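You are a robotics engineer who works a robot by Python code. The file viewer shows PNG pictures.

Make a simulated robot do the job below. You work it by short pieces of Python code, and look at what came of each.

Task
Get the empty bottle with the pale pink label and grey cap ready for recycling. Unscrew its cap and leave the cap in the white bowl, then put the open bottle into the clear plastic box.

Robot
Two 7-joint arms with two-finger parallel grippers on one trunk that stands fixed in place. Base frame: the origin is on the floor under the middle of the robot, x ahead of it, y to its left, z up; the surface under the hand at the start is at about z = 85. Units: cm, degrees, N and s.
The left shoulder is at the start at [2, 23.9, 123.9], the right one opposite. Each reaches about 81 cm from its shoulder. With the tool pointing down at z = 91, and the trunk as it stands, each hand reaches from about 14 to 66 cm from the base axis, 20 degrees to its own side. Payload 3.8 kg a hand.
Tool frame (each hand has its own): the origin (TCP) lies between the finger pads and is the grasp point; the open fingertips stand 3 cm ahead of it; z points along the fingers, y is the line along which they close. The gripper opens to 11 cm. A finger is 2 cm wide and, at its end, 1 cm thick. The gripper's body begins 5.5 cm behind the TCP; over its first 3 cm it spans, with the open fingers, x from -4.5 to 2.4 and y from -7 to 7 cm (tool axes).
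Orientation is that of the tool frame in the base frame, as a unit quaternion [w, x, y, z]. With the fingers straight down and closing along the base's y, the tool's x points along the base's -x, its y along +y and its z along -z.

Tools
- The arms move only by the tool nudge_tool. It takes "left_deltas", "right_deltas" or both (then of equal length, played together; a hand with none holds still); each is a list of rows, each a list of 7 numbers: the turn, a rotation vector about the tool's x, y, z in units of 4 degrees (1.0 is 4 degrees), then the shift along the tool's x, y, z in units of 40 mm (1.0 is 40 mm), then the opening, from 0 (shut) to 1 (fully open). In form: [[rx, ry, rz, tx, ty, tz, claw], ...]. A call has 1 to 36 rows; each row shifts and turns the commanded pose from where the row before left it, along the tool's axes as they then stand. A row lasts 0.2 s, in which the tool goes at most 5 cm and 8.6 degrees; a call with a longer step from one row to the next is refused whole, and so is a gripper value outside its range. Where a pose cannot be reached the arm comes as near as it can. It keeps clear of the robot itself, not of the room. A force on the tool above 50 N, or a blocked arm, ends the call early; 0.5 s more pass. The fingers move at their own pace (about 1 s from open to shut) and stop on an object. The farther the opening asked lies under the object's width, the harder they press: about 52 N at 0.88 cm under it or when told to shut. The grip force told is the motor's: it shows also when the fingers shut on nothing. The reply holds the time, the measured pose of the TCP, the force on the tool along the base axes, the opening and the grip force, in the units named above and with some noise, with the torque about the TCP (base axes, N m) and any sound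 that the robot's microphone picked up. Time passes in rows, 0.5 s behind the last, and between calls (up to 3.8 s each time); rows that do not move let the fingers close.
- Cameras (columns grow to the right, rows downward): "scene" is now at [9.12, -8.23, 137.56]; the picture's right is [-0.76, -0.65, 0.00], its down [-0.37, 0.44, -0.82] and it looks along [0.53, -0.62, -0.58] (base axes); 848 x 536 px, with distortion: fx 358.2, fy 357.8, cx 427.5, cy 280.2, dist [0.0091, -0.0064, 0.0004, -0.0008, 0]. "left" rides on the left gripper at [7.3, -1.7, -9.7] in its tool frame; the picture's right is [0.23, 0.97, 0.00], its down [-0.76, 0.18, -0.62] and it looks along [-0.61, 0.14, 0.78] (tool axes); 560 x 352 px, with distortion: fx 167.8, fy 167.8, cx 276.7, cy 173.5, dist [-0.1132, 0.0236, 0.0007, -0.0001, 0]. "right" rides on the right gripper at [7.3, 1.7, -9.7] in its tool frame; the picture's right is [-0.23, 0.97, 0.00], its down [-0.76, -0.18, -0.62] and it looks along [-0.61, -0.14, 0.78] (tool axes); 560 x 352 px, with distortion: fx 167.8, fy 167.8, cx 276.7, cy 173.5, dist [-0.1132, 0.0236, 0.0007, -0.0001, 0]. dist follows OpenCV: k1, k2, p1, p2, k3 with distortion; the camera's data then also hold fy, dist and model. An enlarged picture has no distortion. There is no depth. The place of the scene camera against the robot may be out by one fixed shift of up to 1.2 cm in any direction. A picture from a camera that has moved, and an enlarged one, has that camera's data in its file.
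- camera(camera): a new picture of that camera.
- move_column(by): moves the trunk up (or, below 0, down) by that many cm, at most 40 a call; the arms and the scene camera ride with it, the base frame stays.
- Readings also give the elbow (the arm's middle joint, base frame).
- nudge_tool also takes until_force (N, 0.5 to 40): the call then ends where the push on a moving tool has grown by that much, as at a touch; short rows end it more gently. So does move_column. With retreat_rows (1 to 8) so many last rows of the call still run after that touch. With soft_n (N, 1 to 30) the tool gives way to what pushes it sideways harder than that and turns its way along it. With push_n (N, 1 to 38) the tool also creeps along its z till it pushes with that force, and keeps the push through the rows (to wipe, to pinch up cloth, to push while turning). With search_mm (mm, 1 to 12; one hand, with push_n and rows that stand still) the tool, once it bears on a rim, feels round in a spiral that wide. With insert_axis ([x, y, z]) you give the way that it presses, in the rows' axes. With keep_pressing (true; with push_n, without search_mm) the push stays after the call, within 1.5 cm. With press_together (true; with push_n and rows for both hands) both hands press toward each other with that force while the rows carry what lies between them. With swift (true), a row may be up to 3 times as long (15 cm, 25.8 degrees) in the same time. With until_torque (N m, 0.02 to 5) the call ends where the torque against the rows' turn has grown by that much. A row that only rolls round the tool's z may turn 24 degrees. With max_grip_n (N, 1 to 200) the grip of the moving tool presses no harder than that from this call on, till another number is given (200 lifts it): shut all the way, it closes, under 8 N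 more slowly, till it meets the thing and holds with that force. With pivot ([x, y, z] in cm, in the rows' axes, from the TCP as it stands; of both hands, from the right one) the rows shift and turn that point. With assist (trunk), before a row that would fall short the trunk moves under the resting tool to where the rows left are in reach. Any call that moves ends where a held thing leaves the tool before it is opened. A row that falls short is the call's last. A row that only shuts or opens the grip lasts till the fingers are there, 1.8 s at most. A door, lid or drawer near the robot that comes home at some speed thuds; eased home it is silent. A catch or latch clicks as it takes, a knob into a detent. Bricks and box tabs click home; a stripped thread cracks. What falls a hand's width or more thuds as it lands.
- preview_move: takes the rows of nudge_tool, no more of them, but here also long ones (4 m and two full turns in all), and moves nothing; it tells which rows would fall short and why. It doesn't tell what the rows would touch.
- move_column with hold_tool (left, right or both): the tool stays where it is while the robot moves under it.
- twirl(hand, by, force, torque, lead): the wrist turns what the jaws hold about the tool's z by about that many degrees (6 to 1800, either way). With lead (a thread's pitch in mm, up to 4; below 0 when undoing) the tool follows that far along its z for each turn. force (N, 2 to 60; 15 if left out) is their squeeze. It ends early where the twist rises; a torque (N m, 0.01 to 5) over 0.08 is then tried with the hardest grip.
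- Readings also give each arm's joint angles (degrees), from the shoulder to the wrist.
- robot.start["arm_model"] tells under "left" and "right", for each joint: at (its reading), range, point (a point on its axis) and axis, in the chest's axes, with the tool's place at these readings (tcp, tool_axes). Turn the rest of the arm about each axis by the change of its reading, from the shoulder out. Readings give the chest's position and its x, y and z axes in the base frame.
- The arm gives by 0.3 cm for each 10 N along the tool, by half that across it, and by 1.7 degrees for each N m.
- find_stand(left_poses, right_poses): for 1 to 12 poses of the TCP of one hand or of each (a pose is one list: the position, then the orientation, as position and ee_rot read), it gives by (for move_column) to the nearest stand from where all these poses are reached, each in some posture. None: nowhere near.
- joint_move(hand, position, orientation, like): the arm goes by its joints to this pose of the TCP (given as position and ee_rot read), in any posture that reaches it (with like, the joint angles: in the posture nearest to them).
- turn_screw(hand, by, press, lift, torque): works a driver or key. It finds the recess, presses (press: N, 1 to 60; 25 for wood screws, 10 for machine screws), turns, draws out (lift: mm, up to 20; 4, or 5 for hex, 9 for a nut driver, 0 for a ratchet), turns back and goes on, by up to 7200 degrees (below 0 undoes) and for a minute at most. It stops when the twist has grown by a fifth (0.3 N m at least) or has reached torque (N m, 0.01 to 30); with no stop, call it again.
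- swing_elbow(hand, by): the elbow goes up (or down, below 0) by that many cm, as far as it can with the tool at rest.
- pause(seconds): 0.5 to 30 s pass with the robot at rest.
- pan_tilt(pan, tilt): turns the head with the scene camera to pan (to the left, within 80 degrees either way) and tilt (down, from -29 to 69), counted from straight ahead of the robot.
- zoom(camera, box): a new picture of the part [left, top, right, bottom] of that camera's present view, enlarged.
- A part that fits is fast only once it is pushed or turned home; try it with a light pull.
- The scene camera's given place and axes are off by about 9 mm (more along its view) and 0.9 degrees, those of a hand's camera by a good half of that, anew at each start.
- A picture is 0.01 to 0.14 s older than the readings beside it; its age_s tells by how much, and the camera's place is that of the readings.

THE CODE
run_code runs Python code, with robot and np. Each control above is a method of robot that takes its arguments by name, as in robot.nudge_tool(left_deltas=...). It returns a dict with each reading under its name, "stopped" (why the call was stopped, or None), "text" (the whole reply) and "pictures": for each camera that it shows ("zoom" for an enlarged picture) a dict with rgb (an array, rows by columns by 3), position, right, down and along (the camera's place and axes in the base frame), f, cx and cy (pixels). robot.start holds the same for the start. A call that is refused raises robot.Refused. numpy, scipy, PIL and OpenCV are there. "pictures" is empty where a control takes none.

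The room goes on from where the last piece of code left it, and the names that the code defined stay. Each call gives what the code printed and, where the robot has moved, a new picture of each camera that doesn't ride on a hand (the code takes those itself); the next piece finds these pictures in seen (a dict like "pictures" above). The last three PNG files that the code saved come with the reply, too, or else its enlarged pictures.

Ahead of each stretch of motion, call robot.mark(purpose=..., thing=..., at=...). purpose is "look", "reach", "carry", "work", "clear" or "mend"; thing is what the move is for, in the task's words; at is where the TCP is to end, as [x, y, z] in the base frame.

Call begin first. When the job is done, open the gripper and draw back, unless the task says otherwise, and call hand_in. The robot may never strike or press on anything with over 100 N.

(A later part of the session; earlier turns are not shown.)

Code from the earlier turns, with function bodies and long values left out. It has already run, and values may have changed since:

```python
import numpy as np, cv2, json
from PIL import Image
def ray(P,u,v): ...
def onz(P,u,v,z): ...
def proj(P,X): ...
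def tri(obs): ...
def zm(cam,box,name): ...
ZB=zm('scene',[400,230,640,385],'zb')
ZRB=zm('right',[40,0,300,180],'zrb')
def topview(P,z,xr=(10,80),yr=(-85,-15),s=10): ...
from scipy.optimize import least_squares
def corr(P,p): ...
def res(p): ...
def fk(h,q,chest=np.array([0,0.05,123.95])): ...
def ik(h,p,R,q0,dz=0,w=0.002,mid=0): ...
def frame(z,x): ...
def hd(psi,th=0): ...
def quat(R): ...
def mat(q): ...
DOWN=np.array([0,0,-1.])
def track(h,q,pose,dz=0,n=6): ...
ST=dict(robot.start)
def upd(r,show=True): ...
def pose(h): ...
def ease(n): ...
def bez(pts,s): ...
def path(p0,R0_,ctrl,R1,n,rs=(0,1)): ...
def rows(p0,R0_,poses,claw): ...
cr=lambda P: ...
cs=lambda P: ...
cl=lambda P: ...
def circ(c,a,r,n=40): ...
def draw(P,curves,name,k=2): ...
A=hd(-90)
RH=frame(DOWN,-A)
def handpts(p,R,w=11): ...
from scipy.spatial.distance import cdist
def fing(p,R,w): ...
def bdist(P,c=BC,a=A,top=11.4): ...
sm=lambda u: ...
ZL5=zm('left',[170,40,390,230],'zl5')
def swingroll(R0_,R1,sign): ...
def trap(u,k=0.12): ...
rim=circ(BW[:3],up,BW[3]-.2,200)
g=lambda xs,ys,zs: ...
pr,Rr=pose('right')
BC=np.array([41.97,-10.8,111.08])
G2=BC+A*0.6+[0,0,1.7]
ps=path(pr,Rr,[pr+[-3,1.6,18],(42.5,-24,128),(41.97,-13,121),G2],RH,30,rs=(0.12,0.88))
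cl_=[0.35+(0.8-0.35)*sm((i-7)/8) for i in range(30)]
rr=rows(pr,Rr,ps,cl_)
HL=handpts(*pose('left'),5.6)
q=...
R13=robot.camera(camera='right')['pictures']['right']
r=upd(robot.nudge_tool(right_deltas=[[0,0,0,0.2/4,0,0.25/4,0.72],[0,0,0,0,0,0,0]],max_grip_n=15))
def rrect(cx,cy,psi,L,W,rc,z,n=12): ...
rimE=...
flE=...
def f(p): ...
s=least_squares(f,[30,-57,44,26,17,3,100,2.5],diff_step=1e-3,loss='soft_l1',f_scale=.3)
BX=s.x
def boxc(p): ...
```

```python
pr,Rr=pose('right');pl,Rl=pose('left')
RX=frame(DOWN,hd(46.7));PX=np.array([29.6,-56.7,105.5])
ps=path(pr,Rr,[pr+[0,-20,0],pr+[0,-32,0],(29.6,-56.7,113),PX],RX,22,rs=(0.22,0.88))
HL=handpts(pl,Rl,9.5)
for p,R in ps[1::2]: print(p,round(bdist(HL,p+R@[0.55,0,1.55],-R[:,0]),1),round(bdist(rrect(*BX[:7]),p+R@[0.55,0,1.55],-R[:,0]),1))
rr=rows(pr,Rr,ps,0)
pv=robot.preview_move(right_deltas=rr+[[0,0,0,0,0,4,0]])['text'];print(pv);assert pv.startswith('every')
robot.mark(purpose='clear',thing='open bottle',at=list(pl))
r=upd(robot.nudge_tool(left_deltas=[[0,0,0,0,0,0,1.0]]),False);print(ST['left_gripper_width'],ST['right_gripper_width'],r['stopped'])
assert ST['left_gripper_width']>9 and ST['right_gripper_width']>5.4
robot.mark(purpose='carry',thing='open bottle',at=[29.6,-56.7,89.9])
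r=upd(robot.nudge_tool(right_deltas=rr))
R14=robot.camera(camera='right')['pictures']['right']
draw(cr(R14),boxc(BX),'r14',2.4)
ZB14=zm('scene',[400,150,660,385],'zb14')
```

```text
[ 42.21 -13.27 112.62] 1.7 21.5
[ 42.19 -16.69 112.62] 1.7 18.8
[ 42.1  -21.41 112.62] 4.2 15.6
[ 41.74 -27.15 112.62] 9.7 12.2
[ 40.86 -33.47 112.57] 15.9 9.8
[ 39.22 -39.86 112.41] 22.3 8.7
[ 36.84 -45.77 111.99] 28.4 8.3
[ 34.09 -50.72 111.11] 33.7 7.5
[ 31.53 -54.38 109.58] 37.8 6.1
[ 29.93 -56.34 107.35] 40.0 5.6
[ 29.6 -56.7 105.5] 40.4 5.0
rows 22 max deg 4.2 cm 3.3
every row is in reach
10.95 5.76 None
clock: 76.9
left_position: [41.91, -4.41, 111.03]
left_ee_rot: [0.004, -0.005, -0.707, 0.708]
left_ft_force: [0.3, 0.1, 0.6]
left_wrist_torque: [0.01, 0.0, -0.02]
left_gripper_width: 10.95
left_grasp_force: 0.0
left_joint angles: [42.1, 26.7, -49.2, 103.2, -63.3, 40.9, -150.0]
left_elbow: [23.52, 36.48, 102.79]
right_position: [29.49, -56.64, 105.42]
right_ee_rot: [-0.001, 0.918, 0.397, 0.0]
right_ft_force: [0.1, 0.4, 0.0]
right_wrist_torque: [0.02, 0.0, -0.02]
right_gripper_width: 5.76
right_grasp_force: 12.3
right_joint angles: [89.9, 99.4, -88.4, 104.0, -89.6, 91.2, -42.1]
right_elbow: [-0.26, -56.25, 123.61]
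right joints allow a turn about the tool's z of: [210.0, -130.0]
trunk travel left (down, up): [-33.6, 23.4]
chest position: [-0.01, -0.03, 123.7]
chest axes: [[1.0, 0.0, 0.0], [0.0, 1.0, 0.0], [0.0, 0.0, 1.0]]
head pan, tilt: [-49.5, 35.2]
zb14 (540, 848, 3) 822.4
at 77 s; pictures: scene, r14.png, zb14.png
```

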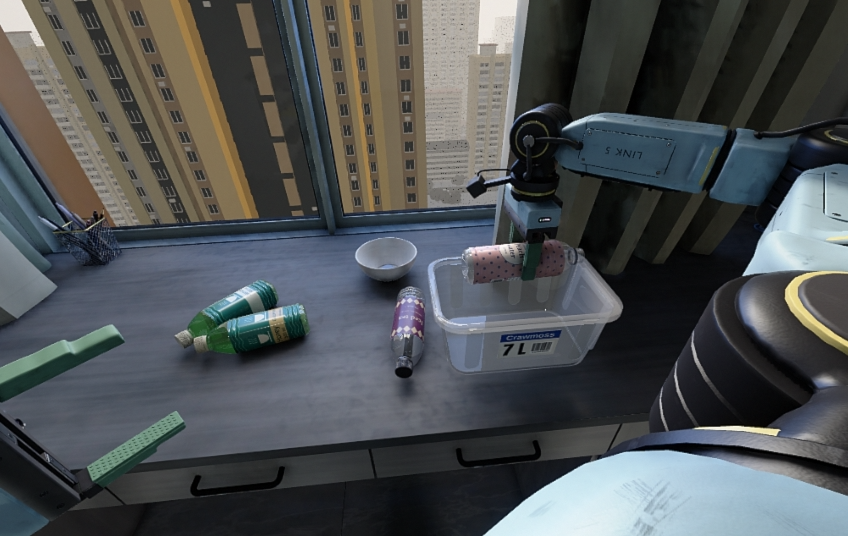

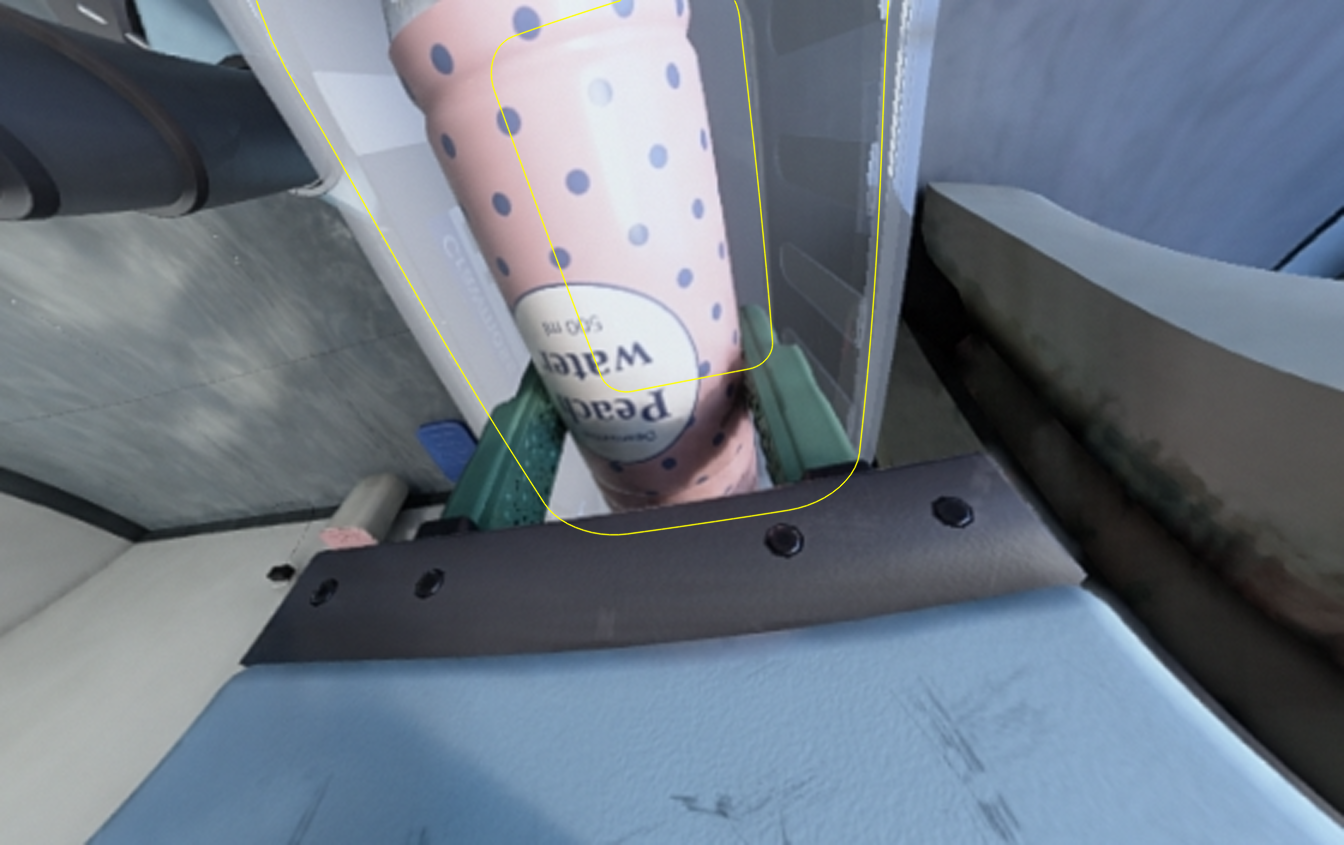

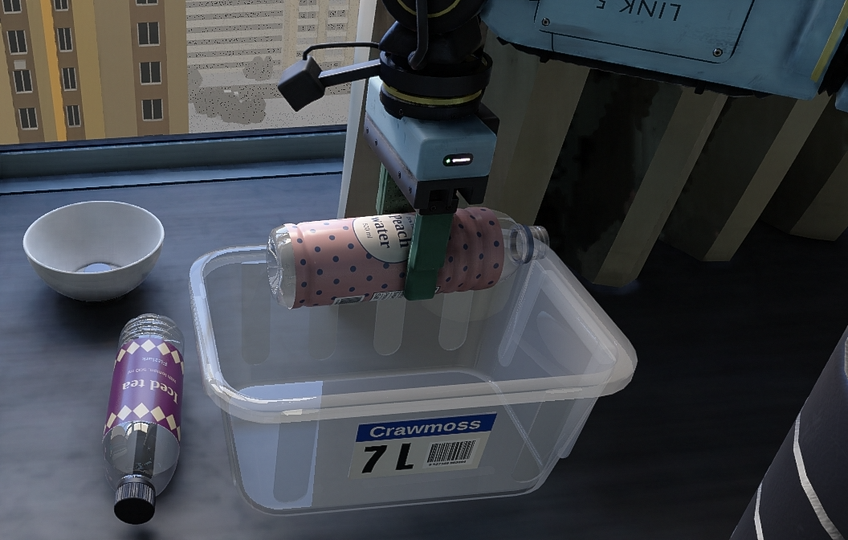

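```python
pr,Rr=pose('right')
ps=path(pr,Rr,[(29.6,-56.7,91.6)],RX,8)
r=upd(robot.nudge_tool(right_deltas=rows(pr,Rr,ps,0)),False);print(ST['right_position'],ST['right_ft_force'],r['stopped'])
assert r['stopped'] is None and np.linalg.norm(ST['right_ft_force'])<3
r=upd(robot.nudge_tool(right_deltas=[[0,0,0,0,0,d/4,0] for d in [.45,.4,.3,.2,.2,.2,.2,.2,.2,.2]],until_force=2.5))
R15=robot.camera(camera='right')['pictures']['right']
Image.fromarray(R15['rgb']).resize((1120,704),Image.LANCZOS).save('r15.png')
ZB15=zm('scene',[400,200,660,385],'zb15')
```

```text
rows 8 max deg 0.0 cm 2.4
[29.76, -56.85, 91.55] [-0.3, 0.0, -0.1] None
clock: 80.7
left_position: [41.91, -4.39, 111.03]
left_ee_rot: [0.004, -0.005, -0.707, 0.708]
left_ft_force: [0.0, 0.0, -0.4]
left_wrist_torque: [0.03, -0.02, -0.02]
left_gripper_width: 10.95
left_grasp_force: 0.0
left_joint angles: [42.1, 26.7, -49.2, 103.2, -63.3, 40.9, -150.0]
left_elbow: [23.52, 36.48, 102.79]
right_position: [29.87, -56.87, 90.05]
right_ee_rot: [-0.001, 0.918, 0.397, 0.001]
right_ft_force: [0.1, 0.0, 0.7]
right_wrist_torque: [0.07, -0.03, 0.04]
right_gripper_width: 5.76
right_grasp_force: 12.1
right_joint angles: [74.9, 92.8, -102.1, 97.1, -92.7, 62.8, -41.9]
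right_elbow: [3.4, -56.19, 122.81]
right joints allow a turn about the tool's z of: [210.0, -130.0]
trunk travel left (down, up): [-33.3, 23.7]
chest position: [-0.01, -0.02, 123.7]
chest axes: [[1.0, 0.0, 0.0], [0.0, 1.0, -0.0001], [0.0, 0.0001, 1.0]]
head pan, tilt: [-49.5, 35.2]
stopped in row 7 (right hand): the force on the tool changed by as much as was asked; the commanded pose now lies on the row's line, as far along as the tool got
zb15 (540, 848, 3) 1044.3
at 81 s; pictures: scene, r15.png, zb15.png
```

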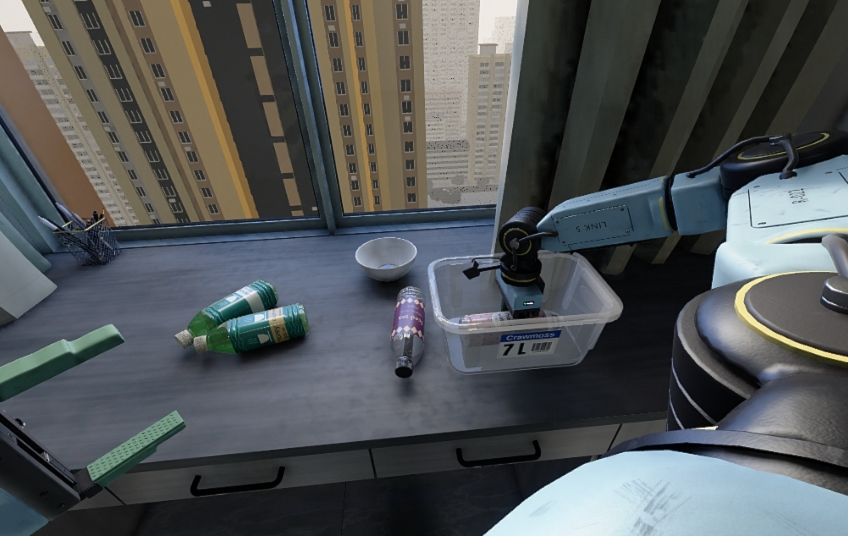

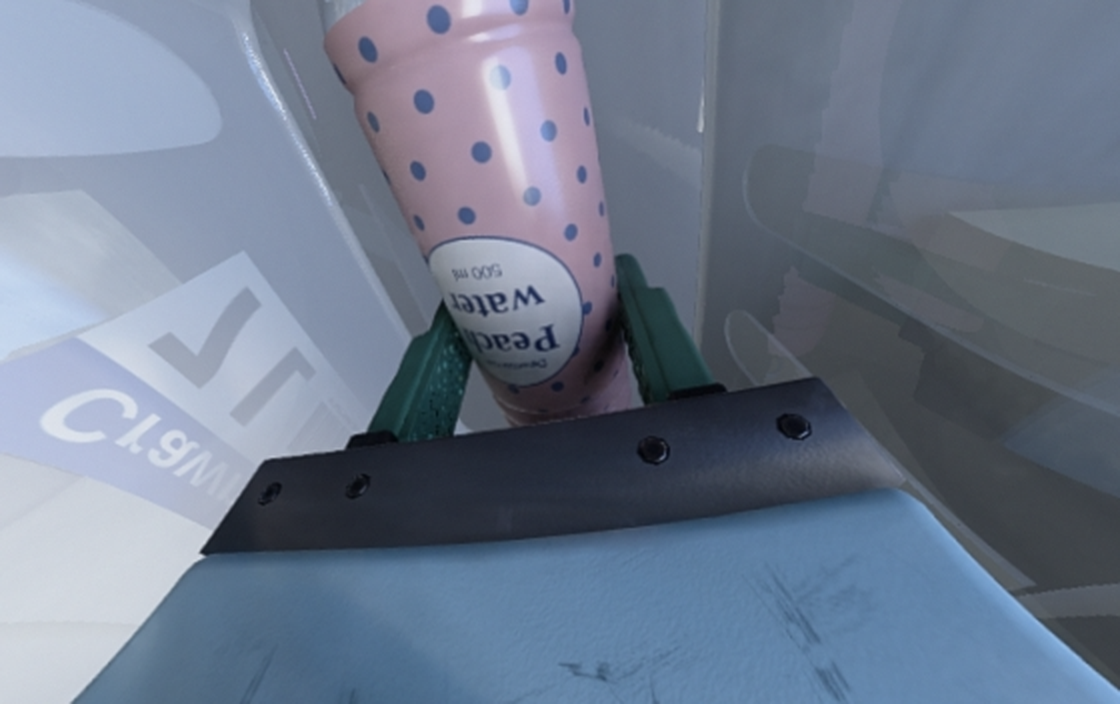

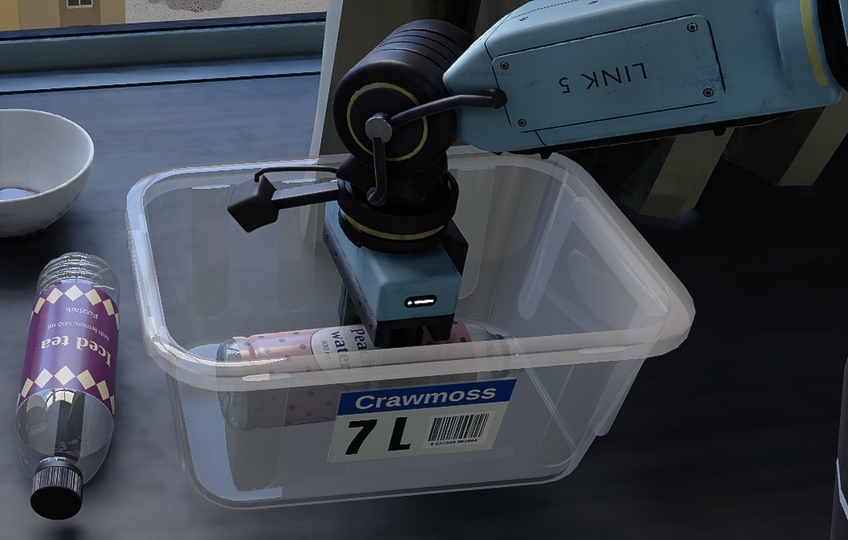

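```python
pr,Rr=pose('right');END=np.array([29.3,-55.0,114.])
ps=[(pr,Rr)]+path(pr,Rr,[(29.6,-56.7,110),END],Rr,11)
cl_=[0.72]*9+[0.82,0.92,1.0]
rr=rows(pr,Rr,ps,cl_)
pv=robot.preview_move(right_deltas=rr)['text'];print(pv);assert pv.startswith('every')
robot.mark(purpose='clear',thing='open bottle',at=list(END))
r=upd(robot.nudge_tool(right_deltas=rr))
R16=robot.camera(camera='right')['pictures']['right']
Image.fromarray(R16['rgb']).resize((1120,704),Image.LANCZOS).save('r16.png')
ZB16=zm('scene',[340,210,640,385],'zb16')
ZC16=zm('scene',[320,220,460,308],'zc16')
```

```text
rows 12 max deg 0.0 cm 3.1
every row is in reach
clock: 83.7
left_position: [41.92, -4.4, 111.04]
left_ee_rot: [0.003, -0.006, -0.706, 0.708]
left_ft_force: [-0.7, 0.0, 0.8]
left_wrist_torque: [0.04, 0.01, -0.01]
left_gripper_width: 10.95
left_grasp_force: 0.0
left_joint angles: [42.1, 26.7, -49.2, 103.2, -63.3, 40.9, -150.0]
left_elbow: [23.52, 36.48, 102.79]
right_position: [29.11, -54.68, 114.02]
right_ee_rot: [0.003, 0.918, 0.397, 0.003]
right_ft_force: [-0.1, 0.3, -0.7]
right_wrist_torque: [0.02, 0.0, -0.02]
right_gripper_width: 11.01
right_grasp_force: 0.0
right_joint angles: [87.0, 98.0, -70.7, 106.1, -85.2, 105.2, -37.9]
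right_elbow: [0.52, -55.89, 124.88]
right joints allow a turn about the tool's z of: [210.0, -130.0]
trunk travel left (down, up): [-33.3, 23.7]
chest position: [-0.01, -0.02, 123.7]
chest axes: [[1.0, 0.0, 0.0], [0.0, 1.0, -0.0001], [0.0, 0.0001, 1.0]]
head pan, tilt: [-49.5, 35.2]
zb16 (540, 848, 3) 1013.5
zc16 (540, 848, 3) 2171.6
at 84 s; pictures: scene, r16.png, zb16.png, zc16.png
```

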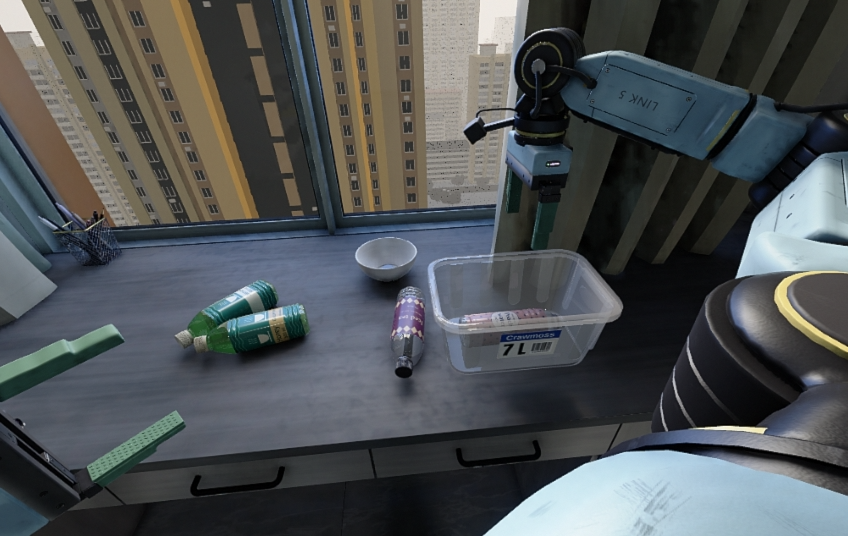

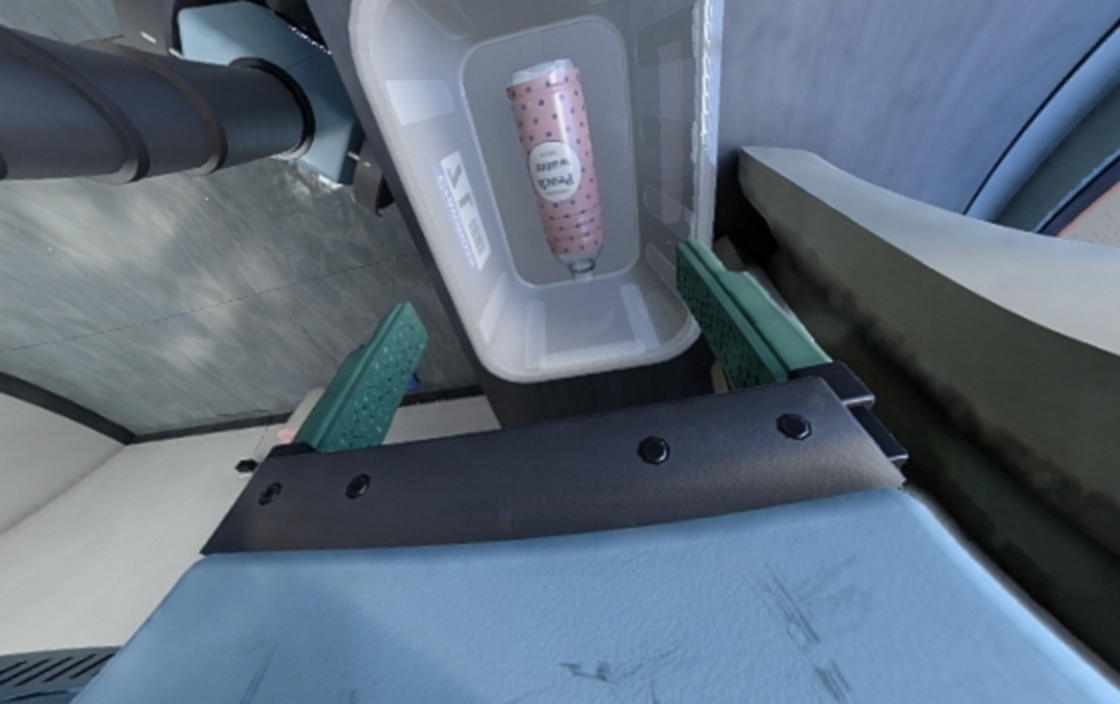

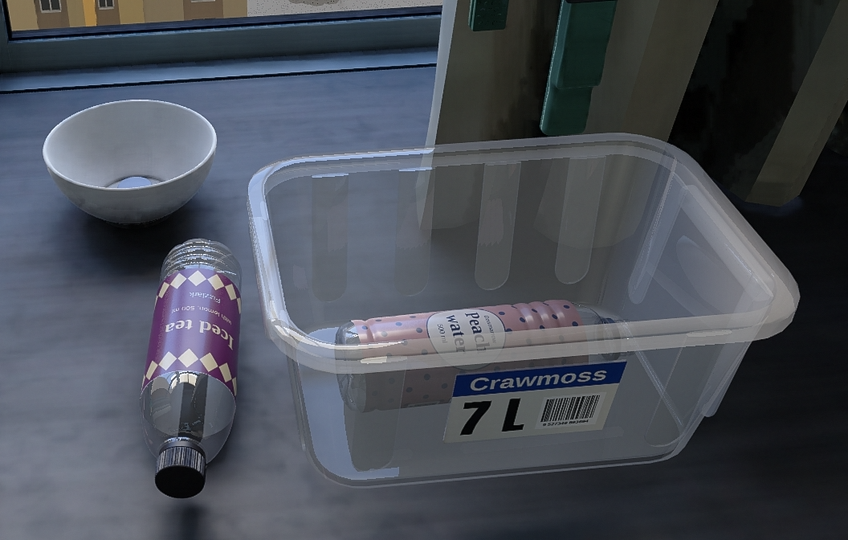

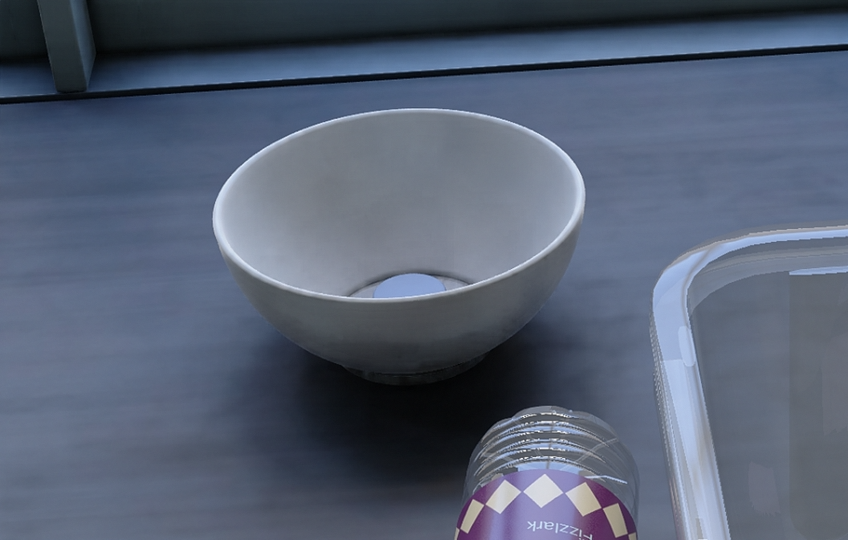

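Request:
hand_in()

```text
Handed in.
```

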